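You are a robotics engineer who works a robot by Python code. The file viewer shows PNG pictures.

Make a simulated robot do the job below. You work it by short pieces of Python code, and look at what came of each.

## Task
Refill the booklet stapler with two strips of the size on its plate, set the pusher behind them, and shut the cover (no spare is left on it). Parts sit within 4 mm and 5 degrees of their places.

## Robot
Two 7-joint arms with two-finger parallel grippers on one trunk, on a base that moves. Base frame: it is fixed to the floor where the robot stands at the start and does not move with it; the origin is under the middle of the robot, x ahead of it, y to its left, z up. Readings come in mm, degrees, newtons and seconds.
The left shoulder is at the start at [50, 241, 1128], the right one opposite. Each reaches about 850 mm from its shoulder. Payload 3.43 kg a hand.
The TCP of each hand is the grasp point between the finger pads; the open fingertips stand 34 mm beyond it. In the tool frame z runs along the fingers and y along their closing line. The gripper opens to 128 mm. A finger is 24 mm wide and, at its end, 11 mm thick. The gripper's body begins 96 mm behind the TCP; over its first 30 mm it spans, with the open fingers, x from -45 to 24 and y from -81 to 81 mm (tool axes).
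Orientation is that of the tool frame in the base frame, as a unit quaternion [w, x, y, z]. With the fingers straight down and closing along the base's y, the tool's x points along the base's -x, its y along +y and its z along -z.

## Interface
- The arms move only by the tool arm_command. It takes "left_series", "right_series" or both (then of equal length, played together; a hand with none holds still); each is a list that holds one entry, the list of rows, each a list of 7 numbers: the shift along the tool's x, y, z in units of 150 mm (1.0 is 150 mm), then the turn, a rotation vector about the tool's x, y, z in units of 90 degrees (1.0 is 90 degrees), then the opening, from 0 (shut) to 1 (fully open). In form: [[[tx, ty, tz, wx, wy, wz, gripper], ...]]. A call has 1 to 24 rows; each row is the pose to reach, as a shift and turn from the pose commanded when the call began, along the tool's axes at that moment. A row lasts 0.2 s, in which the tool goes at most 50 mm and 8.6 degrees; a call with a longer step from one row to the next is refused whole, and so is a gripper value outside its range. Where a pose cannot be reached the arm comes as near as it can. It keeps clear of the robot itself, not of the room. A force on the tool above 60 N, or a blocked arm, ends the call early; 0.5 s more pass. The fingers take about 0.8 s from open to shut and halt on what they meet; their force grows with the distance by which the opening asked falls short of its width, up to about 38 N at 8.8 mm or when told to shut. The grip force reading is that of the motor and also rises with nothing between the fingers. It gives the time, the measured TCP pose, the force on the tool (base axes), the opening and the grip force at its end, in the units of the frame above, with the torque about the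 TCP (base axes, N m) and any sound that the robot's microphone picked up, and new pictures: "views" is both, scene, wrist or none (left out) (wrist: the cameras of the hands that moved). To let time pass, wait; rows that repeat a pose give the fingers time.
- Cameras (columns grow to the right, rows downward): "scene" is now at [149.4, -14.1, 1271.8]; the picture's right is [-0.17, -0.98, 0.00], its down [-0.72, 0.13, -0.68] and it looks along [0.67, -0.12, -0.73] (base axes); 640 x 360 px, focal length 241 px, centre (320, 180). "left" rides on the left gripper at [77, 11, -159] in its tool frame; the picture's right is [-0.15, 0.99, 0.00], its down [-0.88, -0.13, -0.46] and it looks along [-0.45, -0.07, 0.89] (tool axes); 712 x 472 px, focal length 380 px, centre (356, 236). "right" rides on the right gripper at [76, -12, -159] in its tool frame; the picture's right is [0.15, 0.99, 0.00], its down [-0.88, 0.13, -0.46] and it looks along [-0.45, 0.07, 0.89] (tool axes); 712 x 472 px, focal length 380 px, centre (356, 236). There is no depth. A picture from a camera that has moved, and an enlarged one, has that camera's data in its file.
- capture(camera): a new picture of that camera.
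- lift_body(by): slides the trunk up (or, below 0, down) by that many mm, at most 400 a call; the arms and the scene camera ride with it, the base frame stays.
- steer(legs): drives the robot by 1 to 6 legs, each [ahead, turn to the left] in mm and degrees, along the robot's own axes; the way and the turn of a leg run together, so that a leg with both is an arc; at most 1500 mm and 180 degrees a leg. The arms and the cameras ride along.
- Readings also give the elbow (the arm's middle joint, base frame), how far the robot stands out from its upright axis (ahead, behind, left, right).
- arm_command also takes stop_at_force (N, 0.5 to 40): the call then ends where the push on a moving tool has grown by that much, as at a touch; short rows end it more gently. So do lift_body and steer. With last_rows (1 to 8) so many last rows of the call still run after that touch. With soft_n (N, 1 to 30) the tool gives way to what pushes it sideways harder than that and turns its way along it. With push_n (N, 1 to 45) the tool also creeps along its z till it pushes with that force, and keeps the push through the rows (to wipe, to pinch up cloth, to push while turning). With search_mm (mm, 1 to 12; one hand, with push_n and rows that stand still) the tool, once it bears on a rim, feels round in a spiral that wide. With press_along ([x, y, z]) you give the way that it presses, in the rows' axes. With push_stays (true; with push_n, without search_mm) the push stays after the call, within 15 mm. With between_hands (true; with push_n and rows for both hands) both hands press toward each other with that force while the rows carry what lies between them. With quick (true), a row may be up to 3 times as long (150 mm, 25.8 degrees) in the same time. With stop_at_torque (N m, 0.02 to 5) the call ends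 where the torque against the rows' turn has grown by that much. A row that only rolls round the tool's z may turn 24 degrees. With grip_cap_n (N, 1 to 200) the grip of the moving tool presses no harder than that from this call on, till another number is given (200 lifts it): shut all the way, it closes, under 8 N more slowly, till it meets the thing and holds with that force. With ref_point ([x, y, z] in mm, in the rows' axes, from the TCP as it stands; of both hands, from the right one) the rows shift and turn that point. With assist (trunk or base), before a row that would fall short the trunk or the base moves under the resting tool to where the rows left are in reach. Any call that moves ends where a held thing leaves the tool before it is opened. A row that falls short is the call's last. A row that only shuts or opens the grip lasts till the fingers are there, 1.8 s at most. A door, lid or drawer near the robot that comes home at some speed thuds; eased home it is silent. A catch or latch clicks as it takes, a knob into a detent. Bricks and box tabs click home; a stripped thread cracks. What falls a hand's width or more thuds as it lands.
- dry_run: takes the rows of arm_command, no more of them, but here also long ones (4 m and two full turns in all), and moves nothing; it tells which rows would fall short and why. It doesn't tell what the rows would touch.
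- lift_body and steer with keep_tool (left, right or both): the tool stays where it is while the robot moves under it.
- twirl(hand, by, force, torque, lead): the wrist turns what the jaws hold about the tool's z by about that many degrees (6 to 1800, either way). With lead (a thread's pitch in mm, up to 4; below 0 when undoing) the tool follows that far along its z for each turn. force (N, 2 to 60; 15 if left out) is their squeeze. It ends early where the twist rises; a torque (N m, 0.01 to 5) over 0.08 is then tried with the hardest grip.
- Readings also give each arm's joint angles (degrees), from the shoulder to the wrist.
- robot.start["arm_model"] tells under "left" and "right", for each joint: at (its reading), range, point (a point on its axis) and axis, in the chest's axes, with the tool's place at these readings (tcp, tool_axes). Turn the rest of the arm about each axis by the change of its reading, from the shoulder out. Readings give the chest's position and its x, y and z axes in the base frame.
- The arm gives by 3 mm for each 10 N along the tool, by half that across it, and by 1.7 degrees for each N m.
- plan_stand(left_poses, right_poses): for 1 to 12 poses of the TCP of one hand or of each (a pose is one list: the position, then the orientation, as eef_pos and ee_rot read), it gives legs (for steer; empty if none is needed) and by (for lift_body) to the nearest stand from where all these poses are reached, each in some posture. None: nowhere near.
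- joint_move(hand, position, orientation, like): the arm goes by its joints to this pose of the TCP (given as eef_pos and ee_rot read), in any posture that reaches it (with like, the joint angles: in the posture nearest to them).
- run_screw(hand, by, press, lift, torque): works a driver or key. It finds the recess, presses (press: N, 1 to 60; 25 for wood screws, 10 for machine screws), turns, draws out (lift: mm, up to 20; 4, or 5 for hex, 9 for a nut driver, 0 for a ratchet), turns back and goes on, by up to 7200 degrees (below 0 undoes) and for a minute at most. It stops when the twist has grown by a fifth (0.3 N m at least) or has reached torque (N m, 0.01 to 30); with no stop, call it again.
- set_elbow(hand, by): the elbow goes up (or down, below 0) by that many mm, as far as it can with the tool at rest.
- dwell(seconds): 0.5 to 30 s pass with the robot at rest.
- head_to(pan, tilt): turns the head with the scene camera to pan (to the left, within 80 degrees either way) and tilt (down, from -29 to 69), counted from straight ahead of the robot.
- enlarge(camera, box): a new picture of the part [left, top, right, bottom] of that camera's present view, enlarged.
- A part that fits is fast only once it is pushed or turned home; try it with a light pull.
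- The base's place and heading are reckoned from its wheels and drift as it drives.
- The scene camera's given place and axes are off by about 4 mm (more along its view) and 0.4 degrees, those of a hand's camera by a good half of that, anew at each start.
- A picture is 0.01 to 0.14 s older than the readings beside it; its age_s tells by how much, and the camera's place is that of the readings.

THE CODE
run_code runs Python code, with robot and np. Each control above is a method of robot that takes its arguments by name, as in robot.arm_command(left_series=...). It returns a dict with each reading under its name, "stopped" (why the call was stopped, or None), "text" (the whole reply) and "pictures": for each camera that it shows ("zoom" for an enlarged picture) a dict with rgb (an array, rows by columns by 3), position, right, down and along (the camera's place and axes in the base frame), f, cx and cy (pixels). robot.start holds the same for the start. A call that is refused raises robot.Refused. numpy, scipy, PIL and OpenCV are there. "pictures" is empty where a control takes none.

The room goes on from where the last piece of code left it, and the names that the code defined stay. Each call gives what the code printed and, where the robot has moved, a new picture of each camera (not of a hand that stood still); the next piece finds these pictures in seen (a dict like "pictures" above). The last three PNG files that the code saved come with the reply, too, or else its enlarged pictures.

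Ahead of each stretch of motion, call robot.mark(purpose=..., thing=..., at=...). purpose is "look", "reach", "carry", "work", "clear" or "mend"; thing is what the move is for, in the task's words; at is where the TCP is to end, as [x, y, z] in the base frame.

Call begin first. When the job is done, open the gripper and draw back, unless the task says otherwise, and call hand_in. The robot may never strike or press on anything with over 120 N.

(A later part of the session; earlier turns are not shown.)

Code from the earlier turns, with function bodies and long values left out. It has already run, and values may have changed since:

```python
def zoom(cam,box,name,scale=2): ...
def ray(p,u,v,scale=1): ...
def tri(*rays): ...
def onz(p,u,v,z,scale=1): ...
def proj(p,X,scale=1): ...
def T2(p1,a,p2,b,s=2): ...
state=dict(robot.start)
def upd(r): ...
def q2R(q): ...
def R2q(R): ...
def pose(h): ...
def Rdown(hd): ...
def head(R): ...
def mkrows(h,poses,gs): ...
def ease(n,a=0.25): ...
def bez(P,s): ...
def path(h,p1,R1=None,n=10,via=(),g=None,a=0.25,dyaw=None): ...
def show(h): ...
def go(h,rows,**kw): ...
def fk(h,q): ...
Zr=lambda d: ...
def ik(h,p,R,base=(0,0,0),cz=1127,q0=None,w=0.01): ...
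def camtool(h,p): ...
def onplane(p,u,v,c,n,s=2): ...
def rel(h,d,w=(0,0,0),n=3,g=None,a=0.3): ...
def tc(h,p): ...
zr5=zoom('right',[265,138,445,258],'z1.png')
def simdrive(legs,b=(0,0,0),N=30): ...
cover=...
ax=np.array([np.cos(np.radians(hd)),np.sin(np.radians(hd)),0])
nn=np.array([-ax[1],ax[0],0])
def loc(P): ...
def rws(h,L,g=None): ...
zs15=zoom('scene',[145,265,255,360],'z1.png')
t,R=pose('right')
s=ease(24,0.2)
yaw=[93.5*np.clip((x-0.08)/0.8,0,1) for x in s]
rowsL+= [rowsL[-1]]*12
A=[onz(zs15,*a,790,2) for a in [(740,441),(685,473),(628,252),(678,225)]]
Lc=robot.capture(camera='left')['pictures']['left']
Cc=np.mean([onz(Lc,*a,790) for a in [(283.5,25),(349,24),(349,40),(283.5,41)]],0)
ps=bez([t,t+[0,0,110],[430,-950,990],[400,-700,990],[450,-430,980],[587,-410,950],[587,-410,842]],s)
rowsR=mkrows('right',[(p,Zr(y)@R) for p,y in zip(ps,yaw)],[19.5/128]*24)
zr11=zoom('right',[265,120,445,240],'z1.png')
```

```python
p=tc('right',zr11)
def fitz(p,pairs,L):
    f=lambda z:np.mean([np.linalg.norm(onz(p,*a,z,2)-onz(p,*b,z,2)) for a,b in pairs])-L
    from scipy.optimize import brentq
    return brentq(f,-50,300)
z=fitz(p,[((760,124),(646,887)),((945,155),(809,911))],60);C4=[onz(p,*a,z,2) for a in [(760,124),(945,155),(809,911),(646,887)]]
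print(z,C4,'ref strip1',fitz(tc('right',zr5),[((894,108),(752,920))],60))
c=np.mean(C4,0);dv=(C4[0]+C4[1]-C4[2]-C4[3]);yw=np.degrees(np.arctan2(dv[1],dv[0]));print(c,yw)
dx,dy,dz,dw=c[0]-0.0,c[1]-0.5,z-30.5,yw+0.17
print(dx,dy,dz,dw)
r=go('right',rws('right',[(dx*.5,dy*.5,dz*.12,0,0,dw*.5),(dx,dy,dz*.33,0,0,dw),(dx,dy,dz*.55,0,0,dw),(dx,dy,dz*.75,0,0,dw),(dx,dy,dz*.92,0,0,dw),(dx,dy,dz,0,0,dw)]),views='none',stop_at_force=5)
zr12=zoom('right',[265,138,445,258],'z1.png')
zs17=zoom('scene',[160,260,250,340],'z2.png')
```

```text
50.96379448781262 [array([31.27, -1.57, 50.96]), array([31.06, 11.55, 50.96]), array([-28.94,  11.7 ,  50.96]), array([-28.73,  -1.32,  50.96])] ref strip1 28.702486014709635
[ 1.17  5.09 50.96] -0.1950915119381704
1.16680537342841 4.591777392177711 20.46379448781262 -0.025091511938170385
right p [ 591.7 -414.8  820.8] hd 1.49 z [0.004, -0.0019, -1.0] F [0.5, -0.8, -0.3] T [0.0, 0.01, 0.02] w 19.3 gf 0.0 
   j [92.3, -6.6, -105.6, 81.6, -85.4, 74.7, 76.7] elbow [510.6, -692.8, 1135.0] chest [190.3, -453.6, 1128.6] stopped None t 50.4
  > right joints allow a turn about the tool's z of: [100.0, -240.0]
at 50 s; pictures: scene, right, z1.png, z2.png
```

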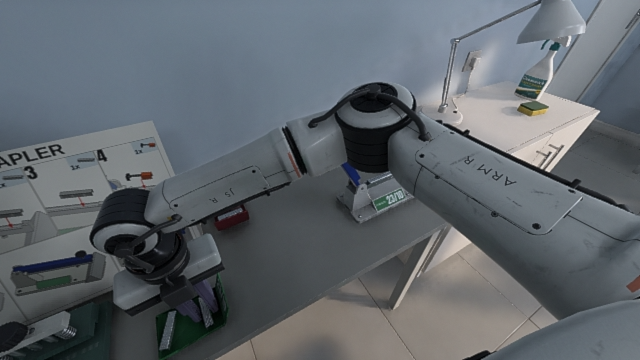

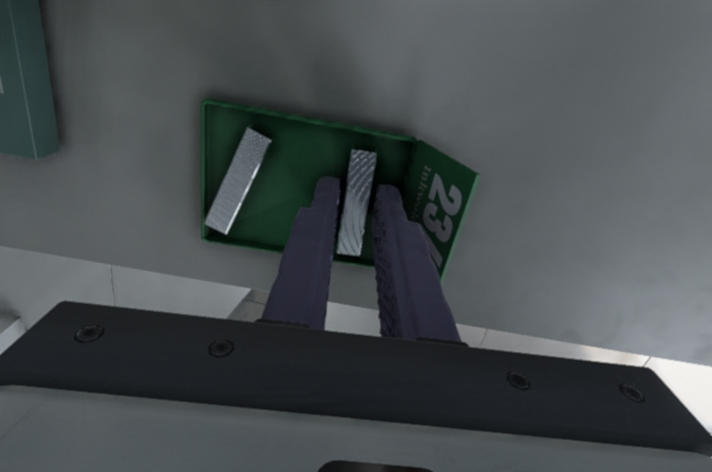

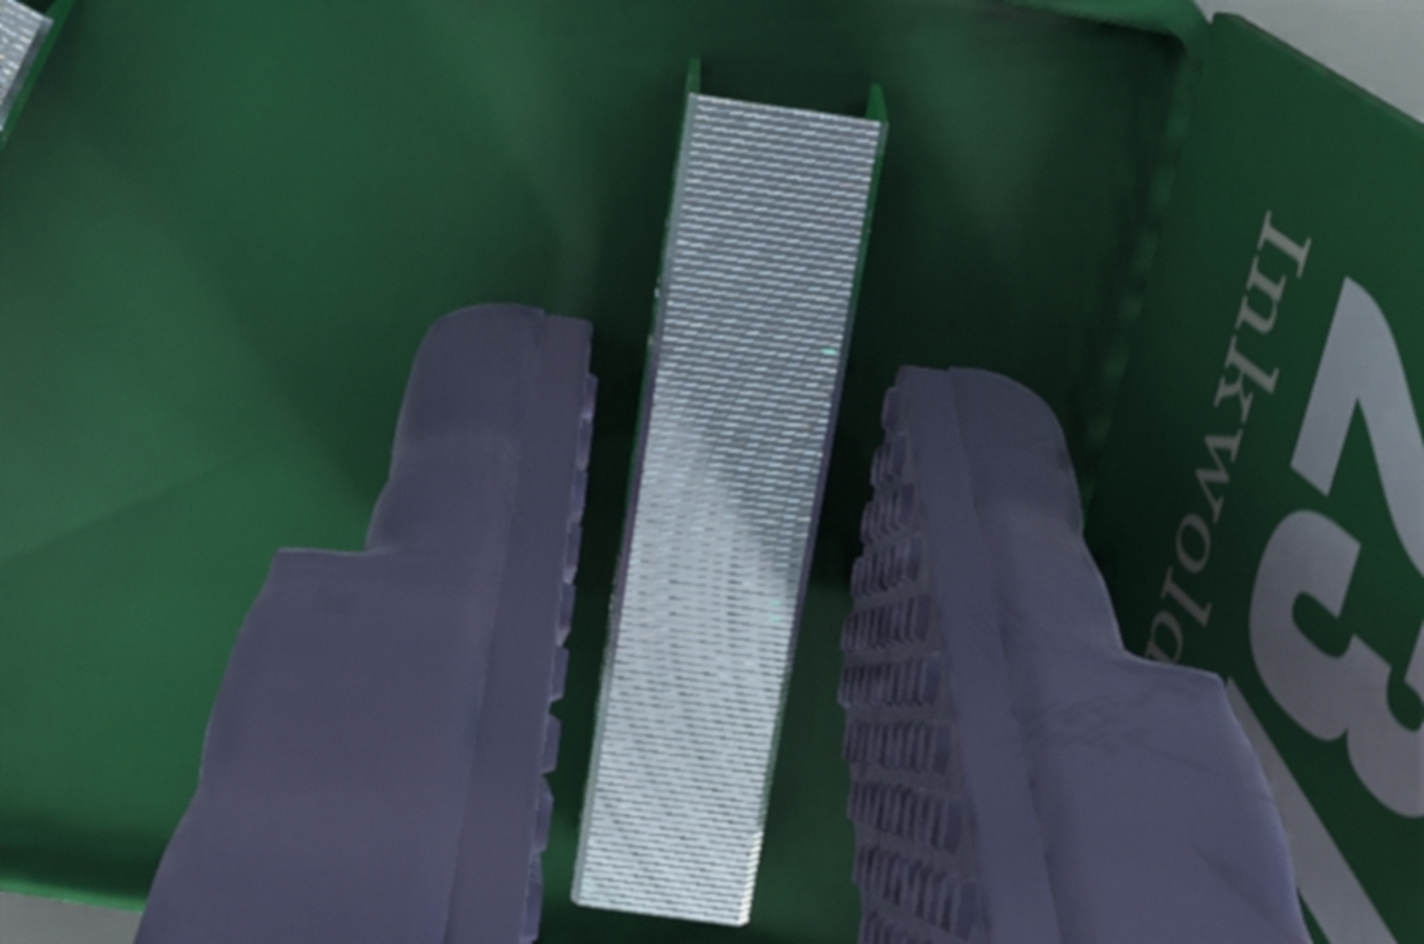

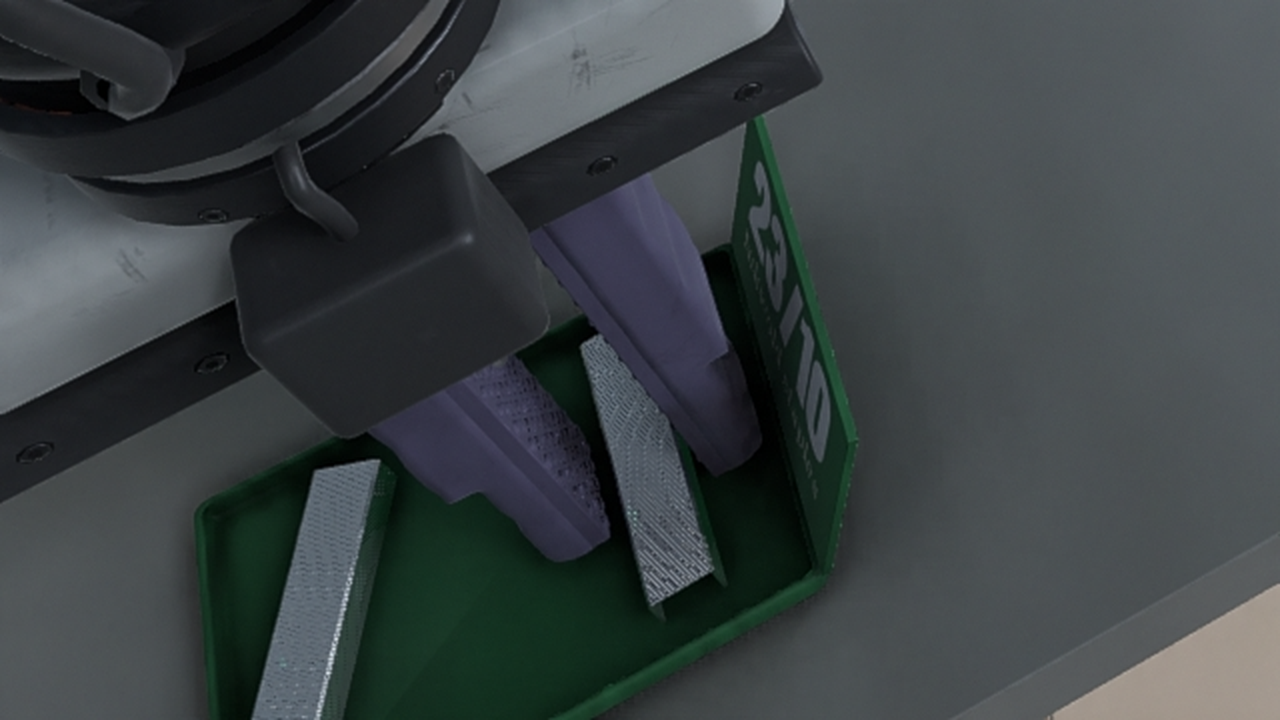

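```python
z=fitz(tc('right',zr12),[((685,91),(572,902)),((888,123),(748,926))],60);print(z)
assert z<32
r=go('right',[[0,0,0,0,0,0,0.0]],grip_cap_n=8,views='none')
zr13=zoom('right',[265,138,445,258],'z3.png',1)
assert 11.5<state['right_grip_width']<13.5
t,R=pose('right');R=Rdown(1.5)
tg=np.array([652.1,-1005.9,905.5])-ax*61.5
s=ease(24,0.2)
ps=bez([t,t+[0,0,200],[450,-400,980],[400,-700,990],[450,-930,990],tg+[0,0,90],tg],s)
yaw=[-93.7*np.clip((x-0.1)/0.8,0,1) for x in s]
for p,y in zip(ps,yaw):
    Rk=Zr(y)@R
    pts=np.array([p+Rk@np.array(v) for v in [(24,81,-110),(24,-81,-110),(-45,81,-110),(-45,-81,-110),(100,-12,-165),(0,0,34)]])
    print(p.round(0),round(y),np.linalg.norm(pts[:,None]-cover[None],axis=2).min().round(0))
Rm=pose('right')[1]
rowsR=mkrows('right',[(p,Zr(y)@Rm) for p,y in zip(ps,yaw)],[0]*24)
for x in rowsR: x[3]=x[4]=0.0
print(robot.dry_run(right_series=[rowsR])['text'])
```

```text
30.14493395441876
right p [ 590.8 -414.5  821.3] hd 1.49 z [0.004, -0.0019, -1.0] F [-0.1, 1.0, -0.4] T [-0.02, 0.01, -0.01] w 12.7 gf 8.8 
   j [92.4, -6.6, -105.5, 81.6, -85.4, 74.8, 76.7] elbow [510.2, -695.1, 1138.5] chest [190.2, -453.6, 1128.6] stopped None t 51.6
  > right joints allow a turn about the tool's z of: [100.0, -240.0]
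[ 591. -414.  826.] 0 222.0
[ 590. -414.  838.] 0 217.0
[ 588. -415.  860.] 0 211.0
[ 582. -415.  889.] 0 207.0
[ 567. -421.  924.] -4 206.0
[ 543. -438.  952.] -10 209.0
[ 519. -467.  968.] -16 210.0
[ 501. -503.  977.] -22 209.0
[ 487. -541.  982.] -29 179.0
[ 478. -581.  985.] -35 156.0
[ 473. -622.  986.] -41 145.0
[ 471. -663.  987.] -47 148.0
[ 474. -704.  987.] -53 125.0
[ 481. -744.  987.] -59 111.0
[ 492. -784.  986.] -65 115.0
[ 508. -821.  984.] -71 112.0
[ 529. -857.  981.] -77 114.0
[ 554. -889.  976.] -83 127.0
[ 585. -915.  969.] -90 144.0
[ 616. -933.  956.] -94 138.0
[ 639. -941.  940.] -94 134.0
[ 651. -944.  922.] -94 130.0
[ 654. -944.  910.] -94 128.0
[ 655. -944.  906.] -94 128.0
every row is in reach
at 52 s; pictures: scene, right, z3.png
```

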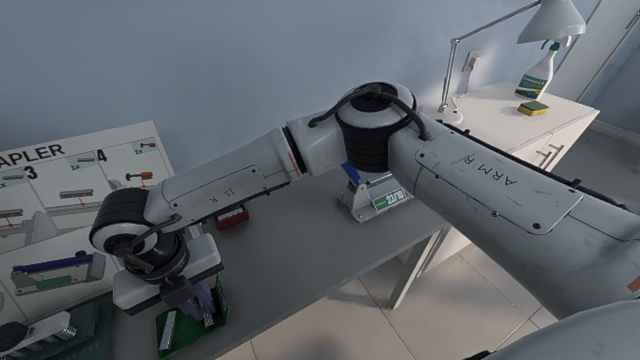

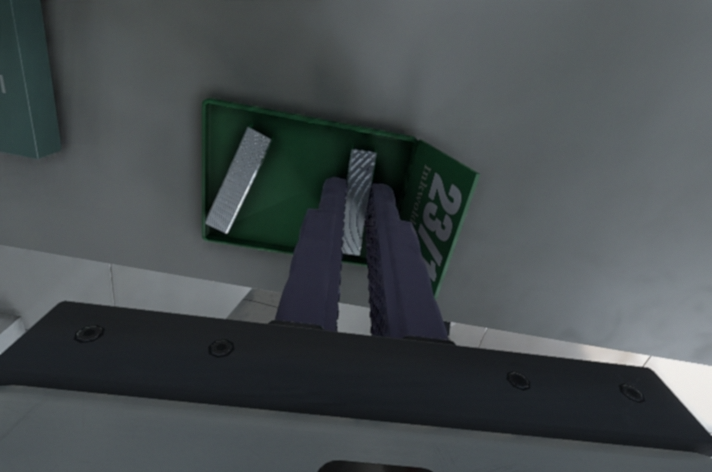

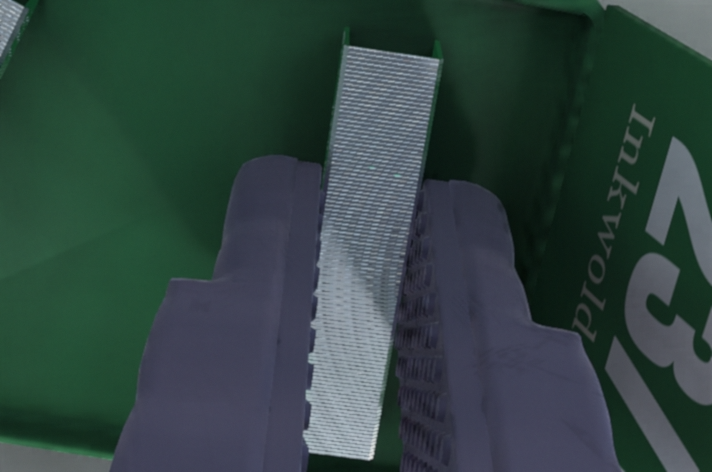

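```python
tg=np.array([652.1,-1005.9,908])-ax*61.5
ps=bez([t,t+[0,0,200],[450,-400,980],[400,-700,990],[450,-930,990],tg+[0,0,90],tg],s)
rowsR=mkrows('right',[(p,Zr(y)@Rm) for p,y in zip(ps,yaw)],[0]*24)
for x in rowsR: x[3]=x[4]=0.0
robot.mark(purpose='carry',thing='second 23/10 staple strip',at=[654.5,-946,889])
r=go('right',rowsR,views='none')
zr14=zoom('right',[245,85,485,305],'z1.png')
zr14b=zoom('right',[305,110,425,190],'z3.png')
zs18=zoom('scene',[370,145,430,185],'z2.png')
```

```text
right p [ 654.7 -945.3  908.4] hd -92.11 z [0.0014, -0.0014, -1.0] F [0.8, 0.4, -0.2] T [-0.02, -0.02, 0.0] w 12.7 gf 8.8 
   j [101.9, 54.2, -106.3, 72.8, -81.5, 85.8, 100.3] elbow [354.1, -963.3, 1163.0] chest [190.3, -453.6, 1128.1] stopped None t 56.8
  > right joints allow a turn about the tool's z of: [70.0, -270.0]
at 57 s; pictures: scene, right, z1.png, z3.png, z2.png
```

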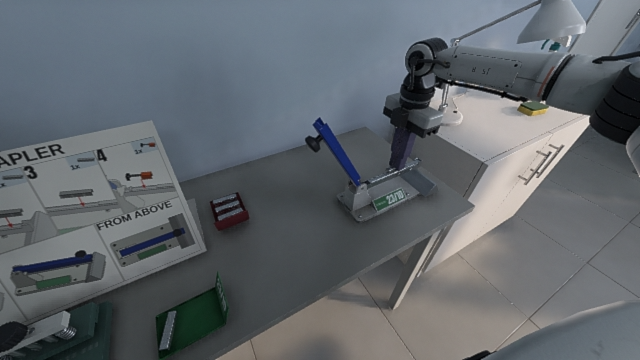

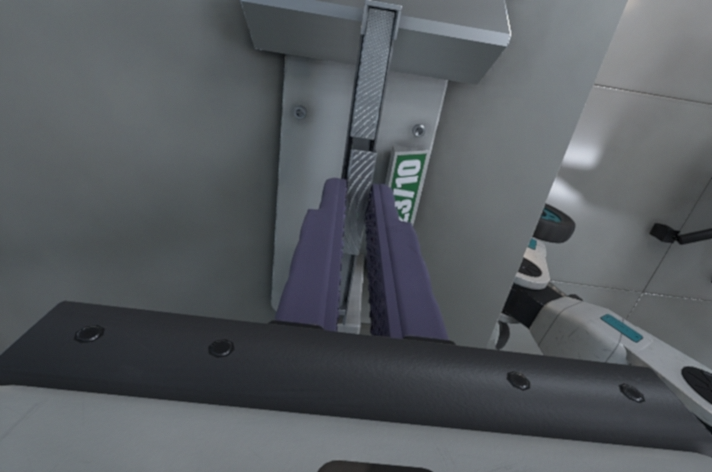

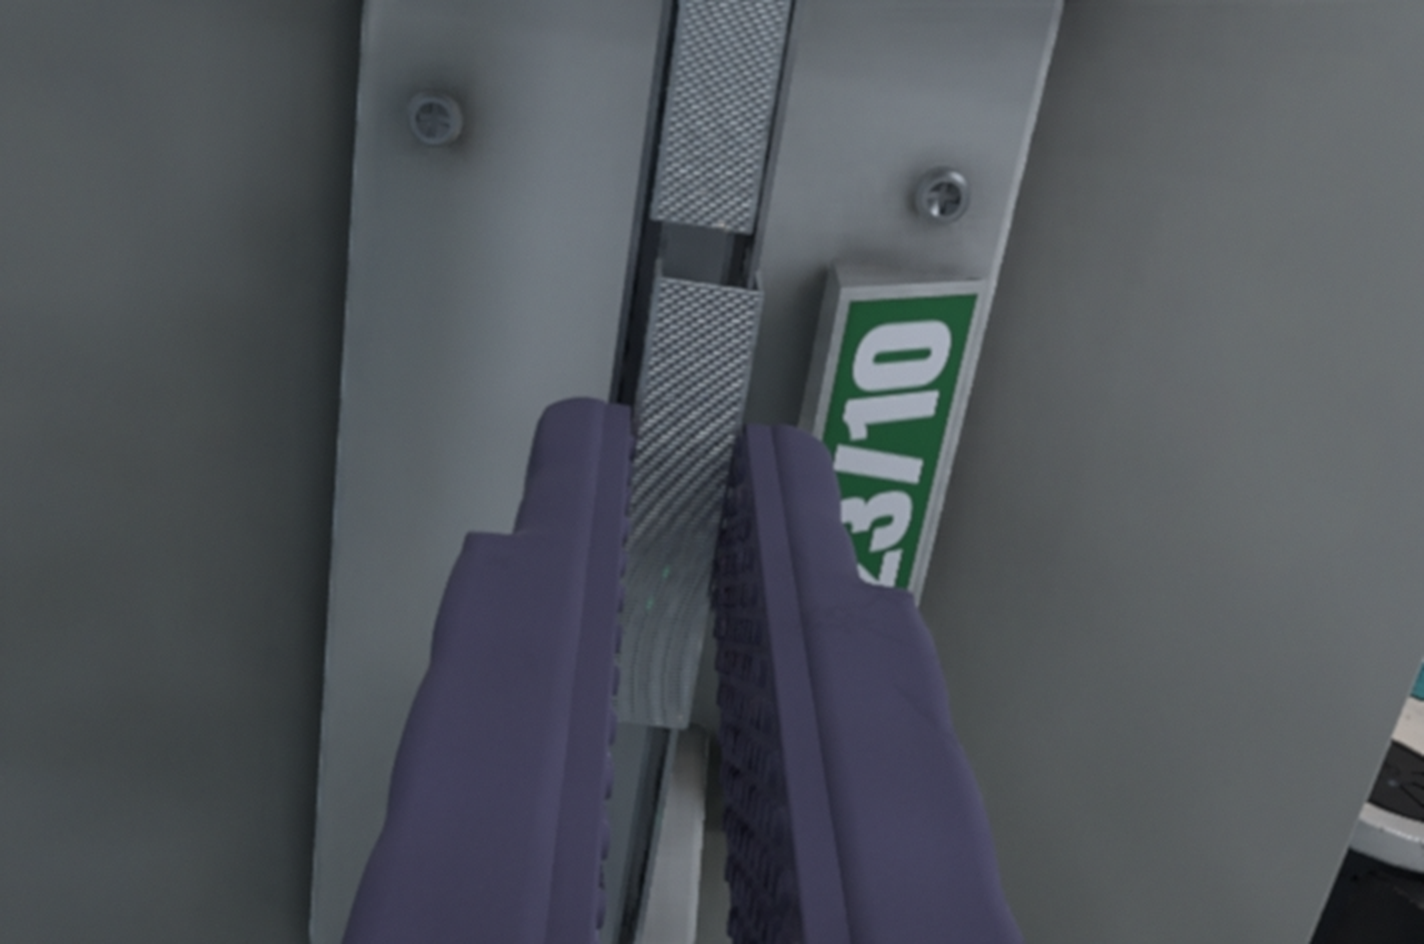

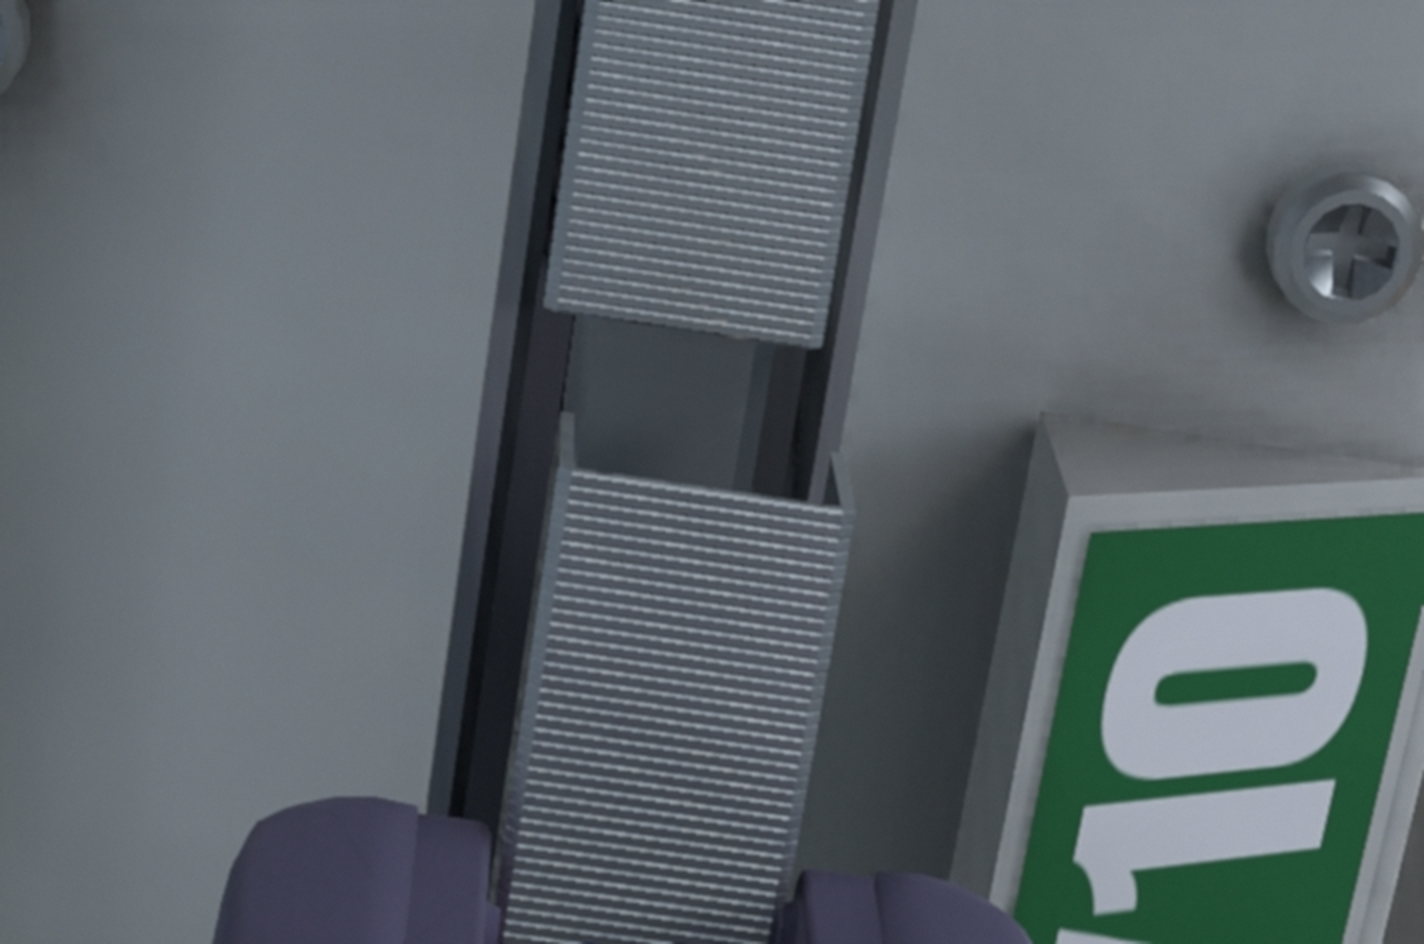

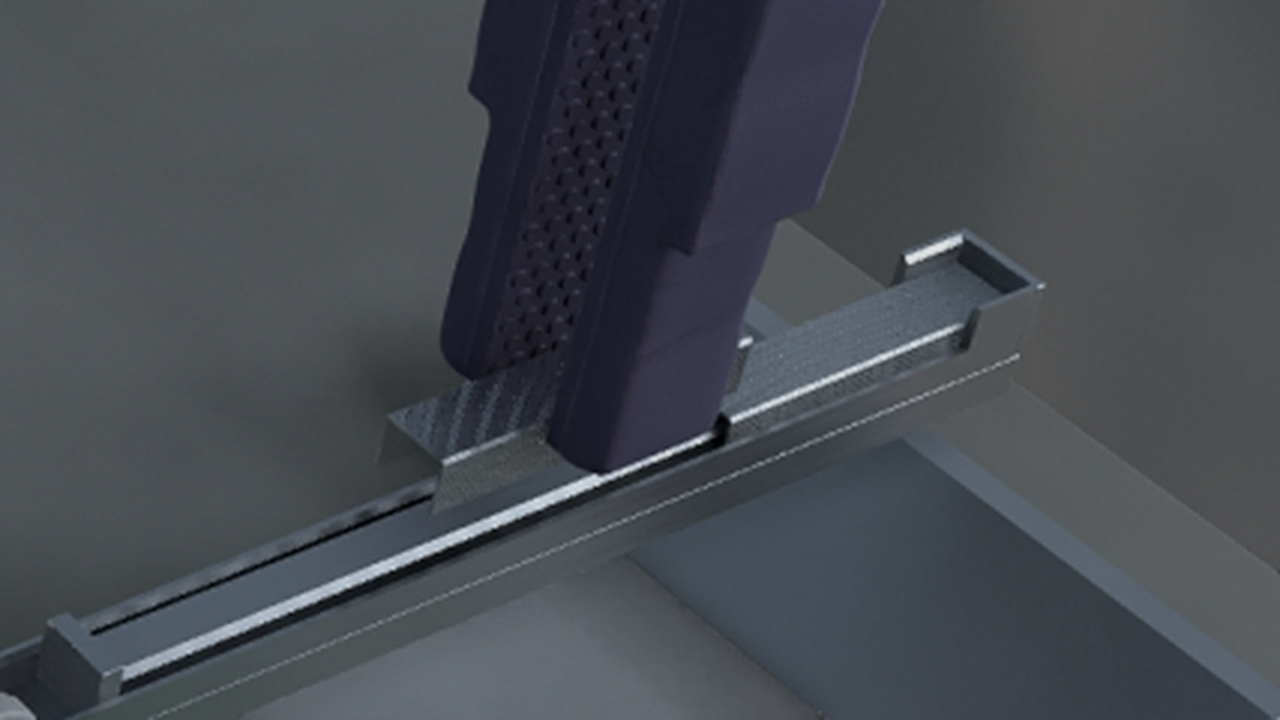

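```python
a=T2(zr14b,(854,511),zs18,(752,340));b=T2(zr14b,(821,349),zs18,(731,420));c=T2(zr14,(689,729),zs18,(443,463));print(a,b,c,b[0]-a[0])
zr14c=zoom('right',[295,235,415,315],'z1.png')
zr14d=zoom('right',[320,0,440,80],'z2.png')
p=tc('right',zr14b);q=tc('right',zr14)
zt=30;dz=a[0][2]-b[0][2]
print('strip2',onz(p,556,466,zt,2),onz(p,854,511,zt,2),onz(q,689,729,zt,2),'legs',onz(p,560,412,zt+10,2),onz(p,845,455,zt+10,2))
print('strip1',onz(p,543,307,zt+dz,2),onz(p,821,349,zt+dz,2),onz(p,583,0,zt+dz,2),onz(p,881,0,zt+dz,2))
zw=zt+dz+4.4
print('walls L',onz(p,535,0,zw,2),onz(p,425,812,zw,2),'R',onz(p,918,0,zw,2),onz(p,840,450,zw,2),onz(q,678,732,zw,2),onz(q,641,920,zw,2))
print('screws',onz(q,434,120,zw+59.6,2),onz(q,941,198,zw+59.6,2))
```

```text
(array([ 647.44, -971.89,  877.35]), array([1., 1.])) (array([ 648.64, -974.67,  859.91]), array([1.1, 1.1])) (array([ 649.65, -911.95,  877.57]), array([1., 1.])) [  1.2   -2.78 -17.45]
strip2 [28.33 -6.12 30.  ] [28.29  6.73 30.  ] [-31.24   7.02  30.  ] legs [28.22 -6.02 40.  ] [28.19  6.85 40.  ]
strip1 [31.06 -7.27 47.45] [31.05  5.6  47.45] [44.64 -7.42 47.45] [46.59  5.63 47.45]
walls L [43.65 -9.48 51.85] [ 4.94 -9.45 51.85] R [46.2   7.64 51.85] [25.54  7.65 51.85] [-44.4    7.58  51.85] [-79.36   6.9   51.85]
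screws [ 27.5  -42.5  111.45] [ 27.45  40.45 111.45]
at 57 s; pictures: z1.png, z2.png
```

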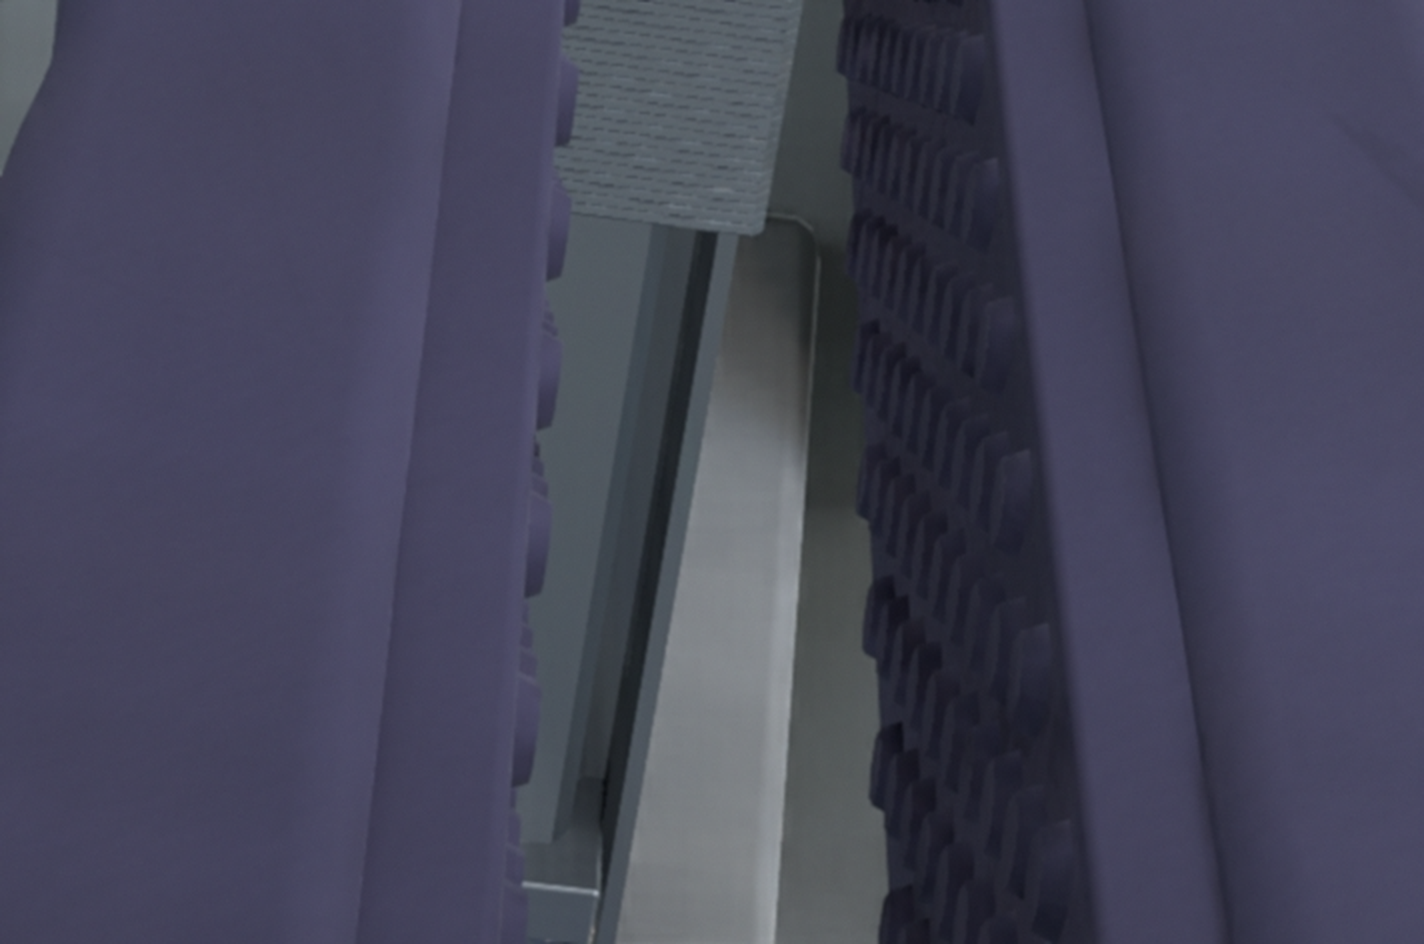

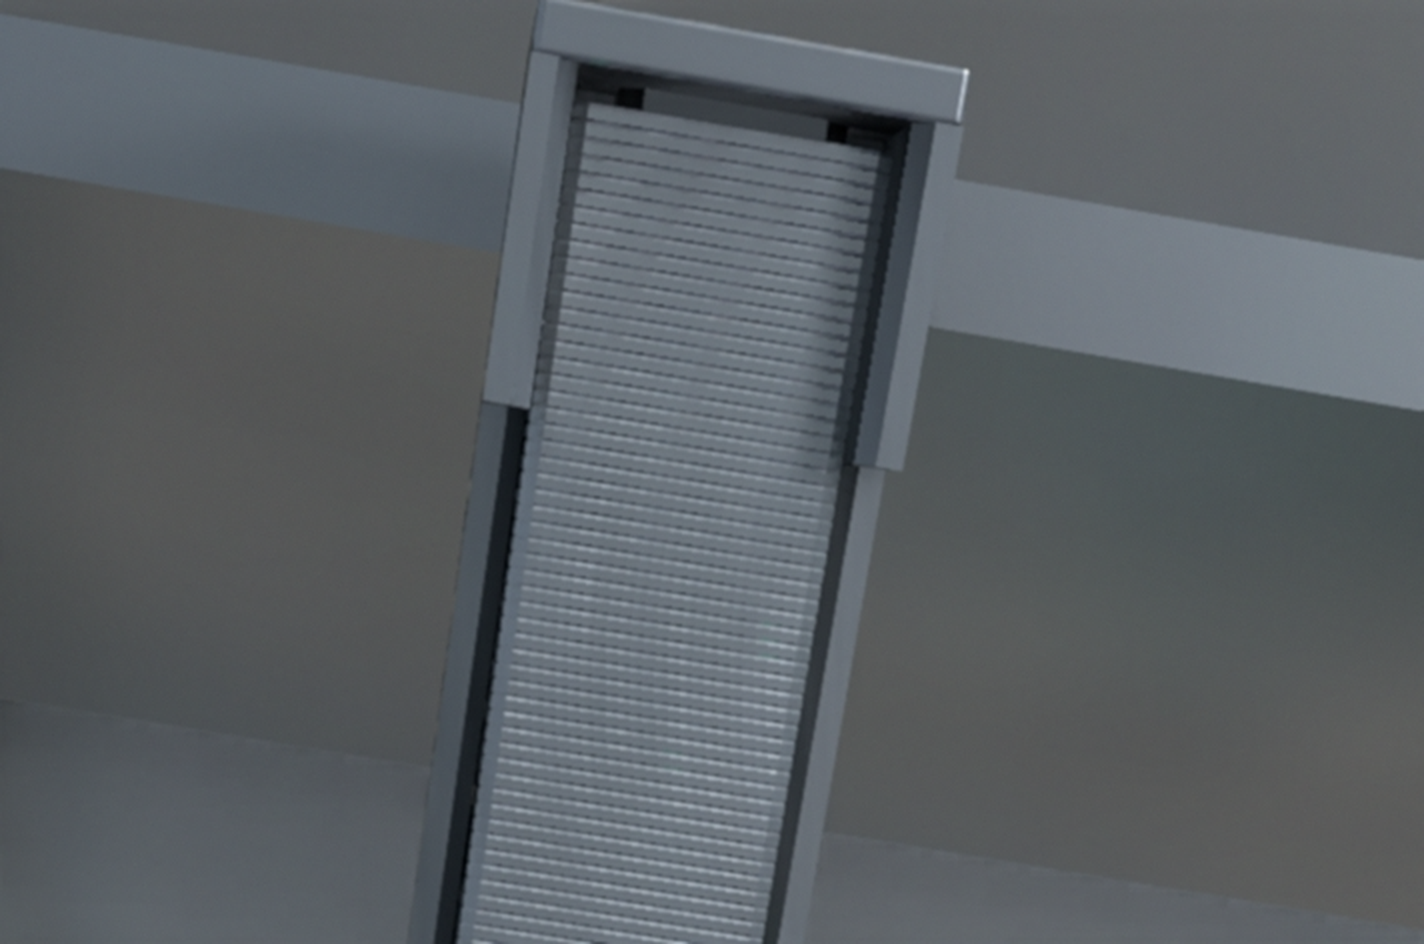

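```python
print(onz(tc('right',zr14c),738,236,zw,2),onz(tc('right',zr14c),616,930,zw,2),onz(tc('right',zr14c),765,236,30,2))
w=0.2;dy=-1.3
r=go('right',rws('right',[(0.6,dy,2.5,0,0,w),(1.0,dy,6,0,0,w),(1.0,dy,9.5,0,0,w),(1.0,dy,12.5,0,0,w),(1.2,dy,14.5,0,0,w),(2.0,dy,15.3,0,0,w),(2.8,dy,15.3,0,0,w),(3.4,dy,15.3,0,0,w)]),views='none',stop_at_force=2.5)
zr15b=zoom('right',[305,110,425,190],'z3.png')
zr15=zoom('right',[245,0,485,320],'z1.png')
zs19=zoom('scene',[370,145,430,185],'z2.png')
```

```text
[-43.96   7.6   51.85] [-91.74   7.52  51.85] [-31.34   6.95  30.  ]
right p [ 654.3 -947.5  892.2] hd -92.59 z [0.0028, -0.0001, -1.0] F [1.0, 1.0, 0.3] T [0.01, 0.0, 0.03] w 12.7 gf 8.5 
   j [100.1, 54.1, -106.4, 72.1, -81.9, 83.9, 100.2] elbow [355.5, -968.3, 1153.2] chest [190.3, -453.6, 1128.1] stopped None t 58.6
  > right joints allow a turn about the tool's z of: [70.0, -270.0]
at 59 s; pictures: scene, right, z3.png, z1.png, z2.png
```

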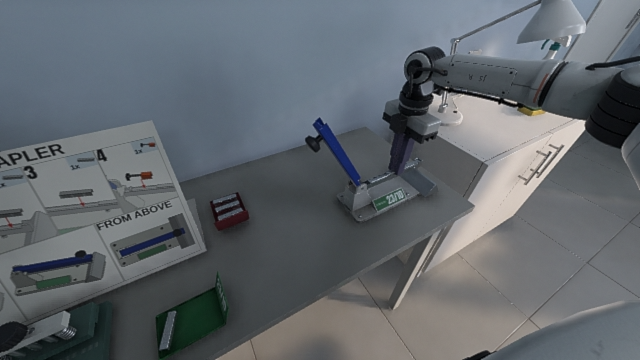

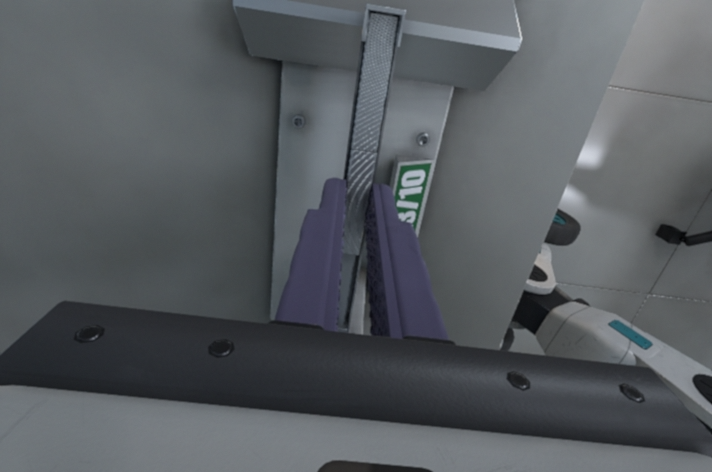

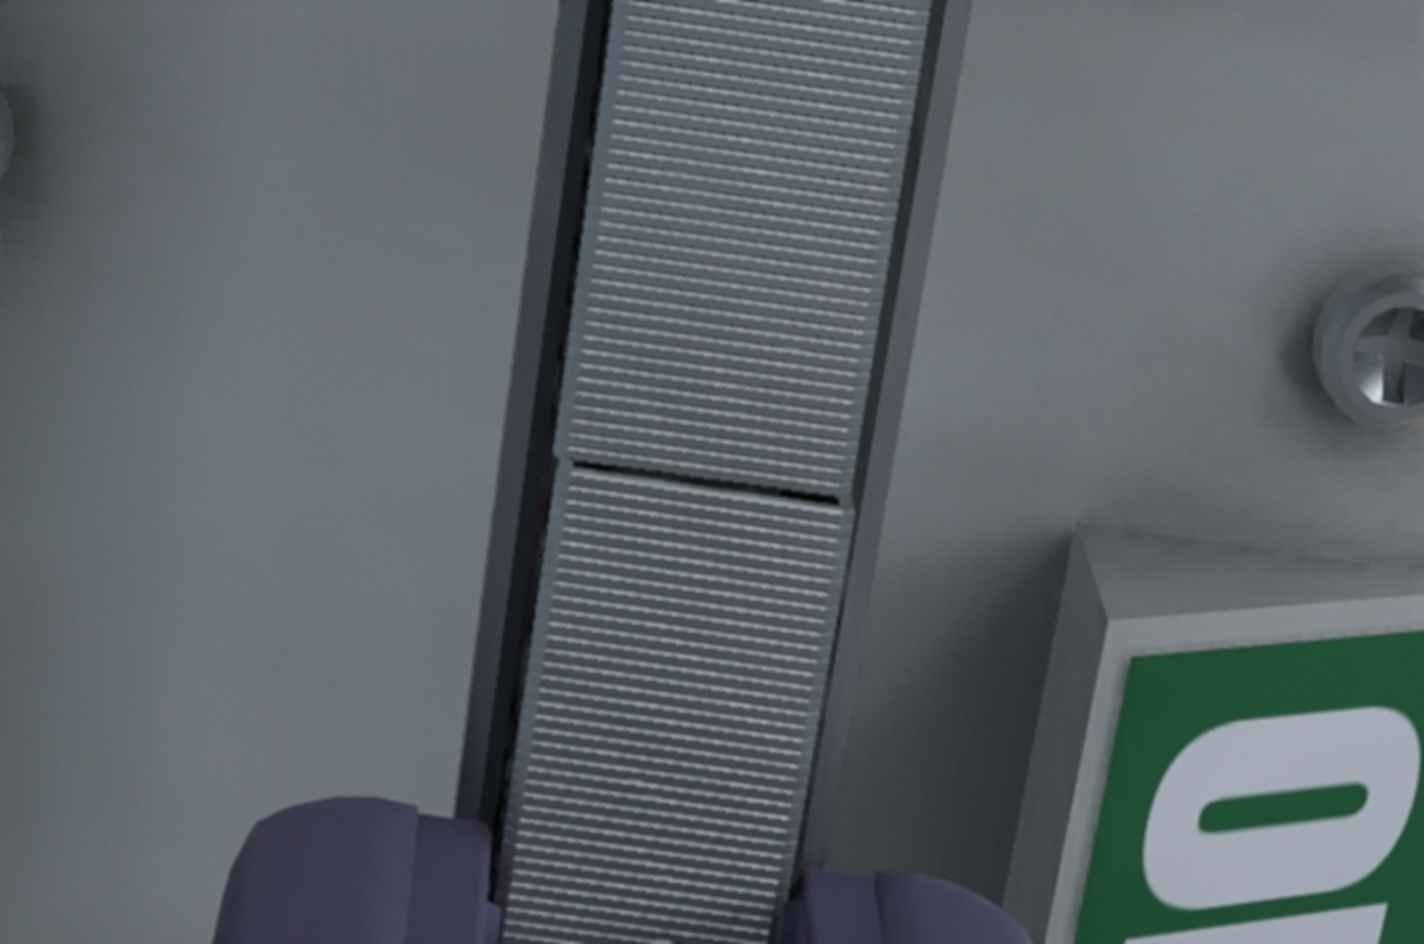

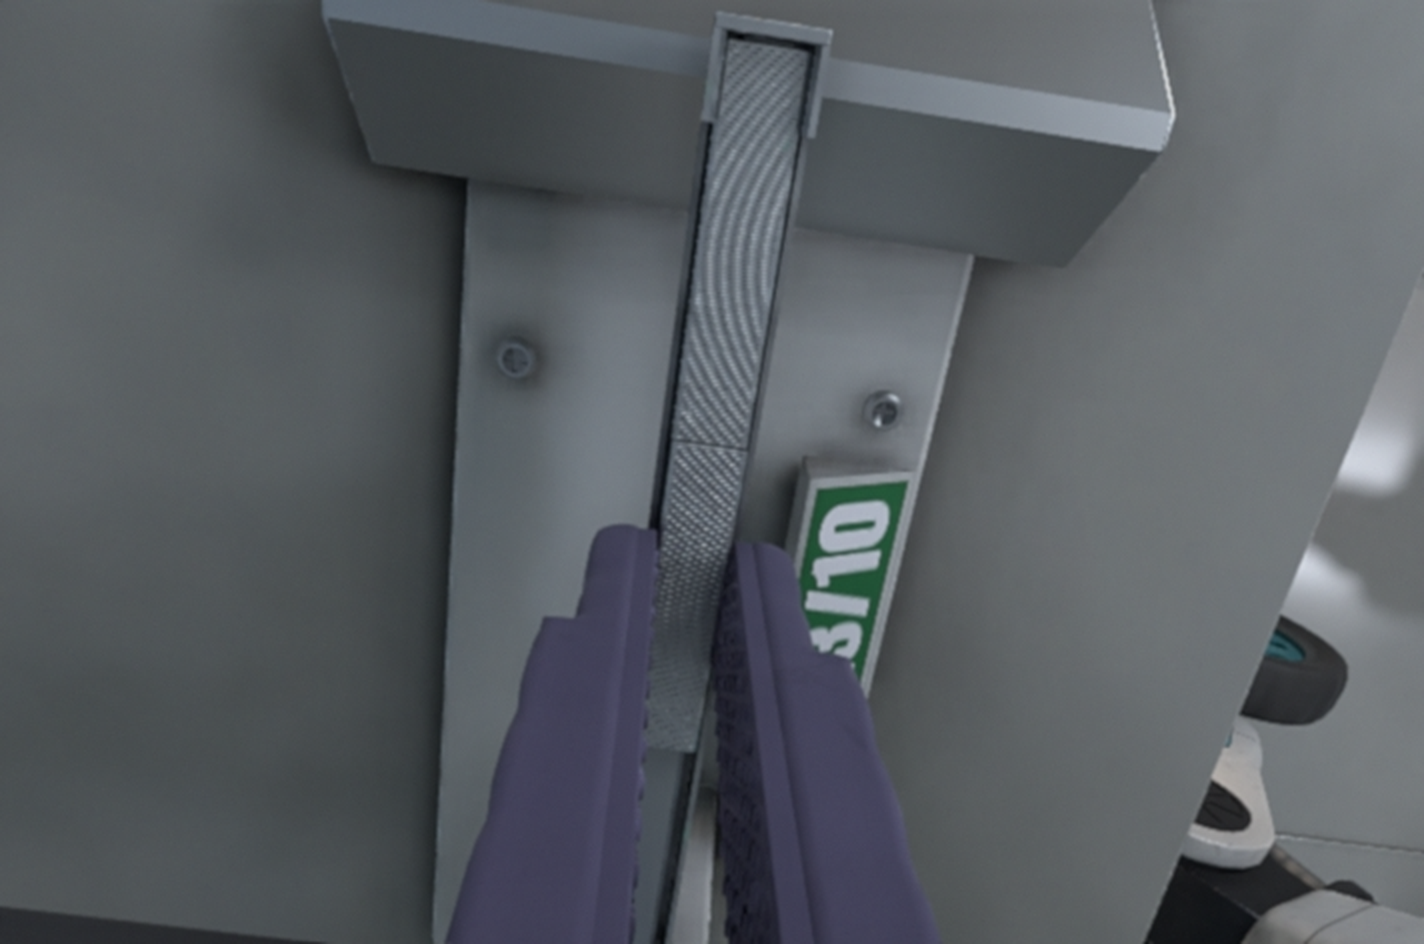

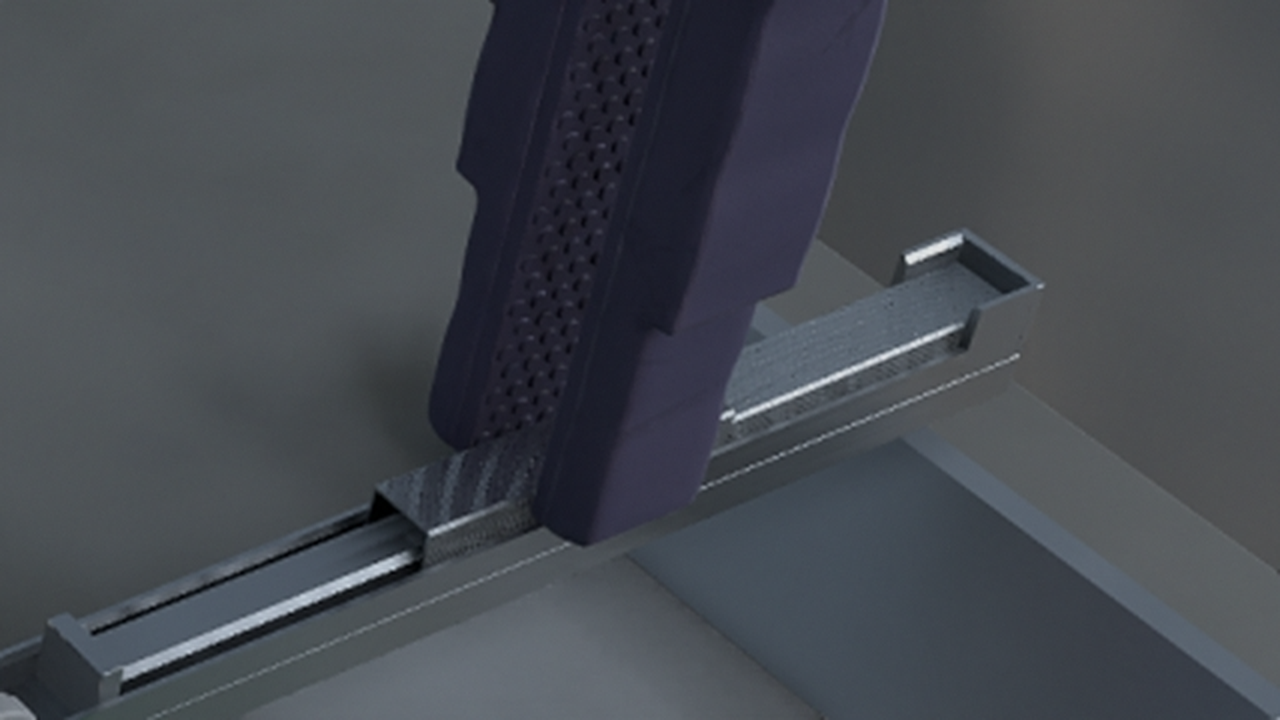

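```python
zr15d=zoom('right',[325,0,445,80],'z1.png',1)
zr15c=zoom('right',[295,245,415,335],'z2.png')
print('stop face (before the last move)',onz(tc('right',zr14c),555,842,zw-2.5,2),onz(tc('right',zr14c),597,890,zw-5.7,2))
nr=onz(zs19,979,312,864.3,2)
print('strip2 rear',loc(onplane(zs19,427,534,nr+nn*2.1,nn)),'stop front',loc(onplane(zs19,122,669,nr+nn*1.6,nn)),'joint',loc(onplane(zs19,735,419,nr+nn*2.1,nn)))
```

```text
stop face (before the last move) [-83.96   2.94  49.35] [-84.52   5.54  46.15]
strip2 rear [-108.61    2.1    -1.85] stop front [-164.84    1.6    -3.44] joint [-47.34   2.1   -4.25]
at 59 s; pictures: z1.png, z2.png
```

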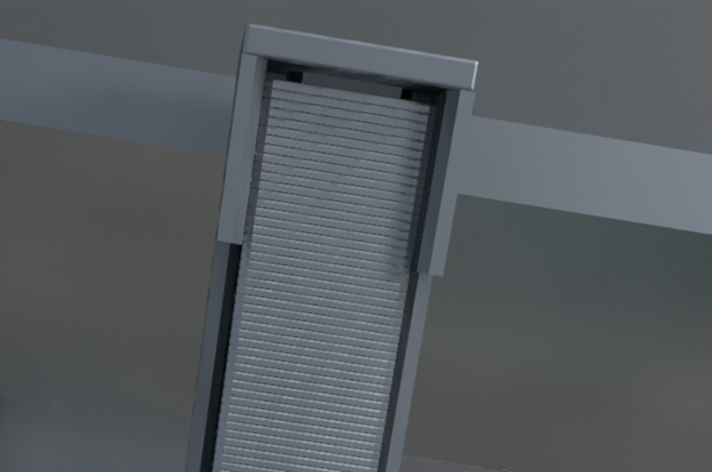

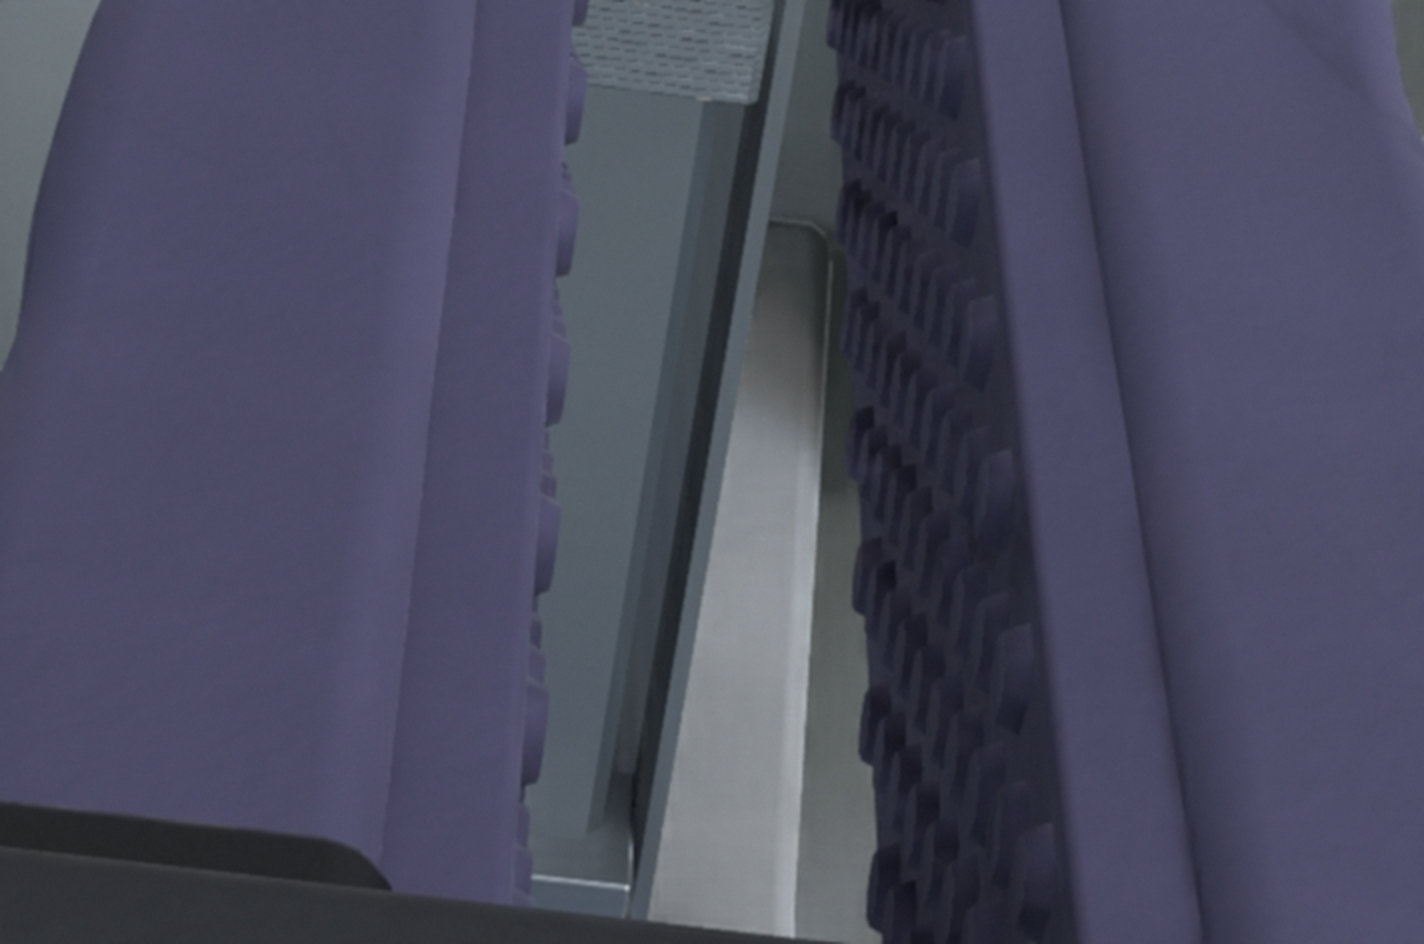

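```python
r=go('right',rws('right',[(0.7,-0.1,0.2),(1.3,-0.1,0.3)]),views='none',stop_at_force=2.5)
zr16d=zoom('right',[325,0,445,80],'z1.png',1)
zr16b=zoom('right',[305,110,425,190],'z3.png',1)
zs20=zoom('scene',[370,145,430,185],'z2.png')
```

```text
right p [ 655.  -949.   891.6] hd -92.75 z [0.0014, -0.0014, -1.0] F [-0.3, 2.1, -0.1] T [0.07, 0.03, -0.01] w 12.7 gf 8.4 
   j [100.0, 54.1, -106.4, 71.9, -81.8, 83.9, 99.9] elbow [355.5, -968.3, 1153.2] chest [190.2, -453.5, 1128.1] stopped None t 59.3
  > right joints allow a turn about the tool's z of: [70.0, -270.0]
at 59 s; pictures: scene, z1.png, z3.png, z2.png
```

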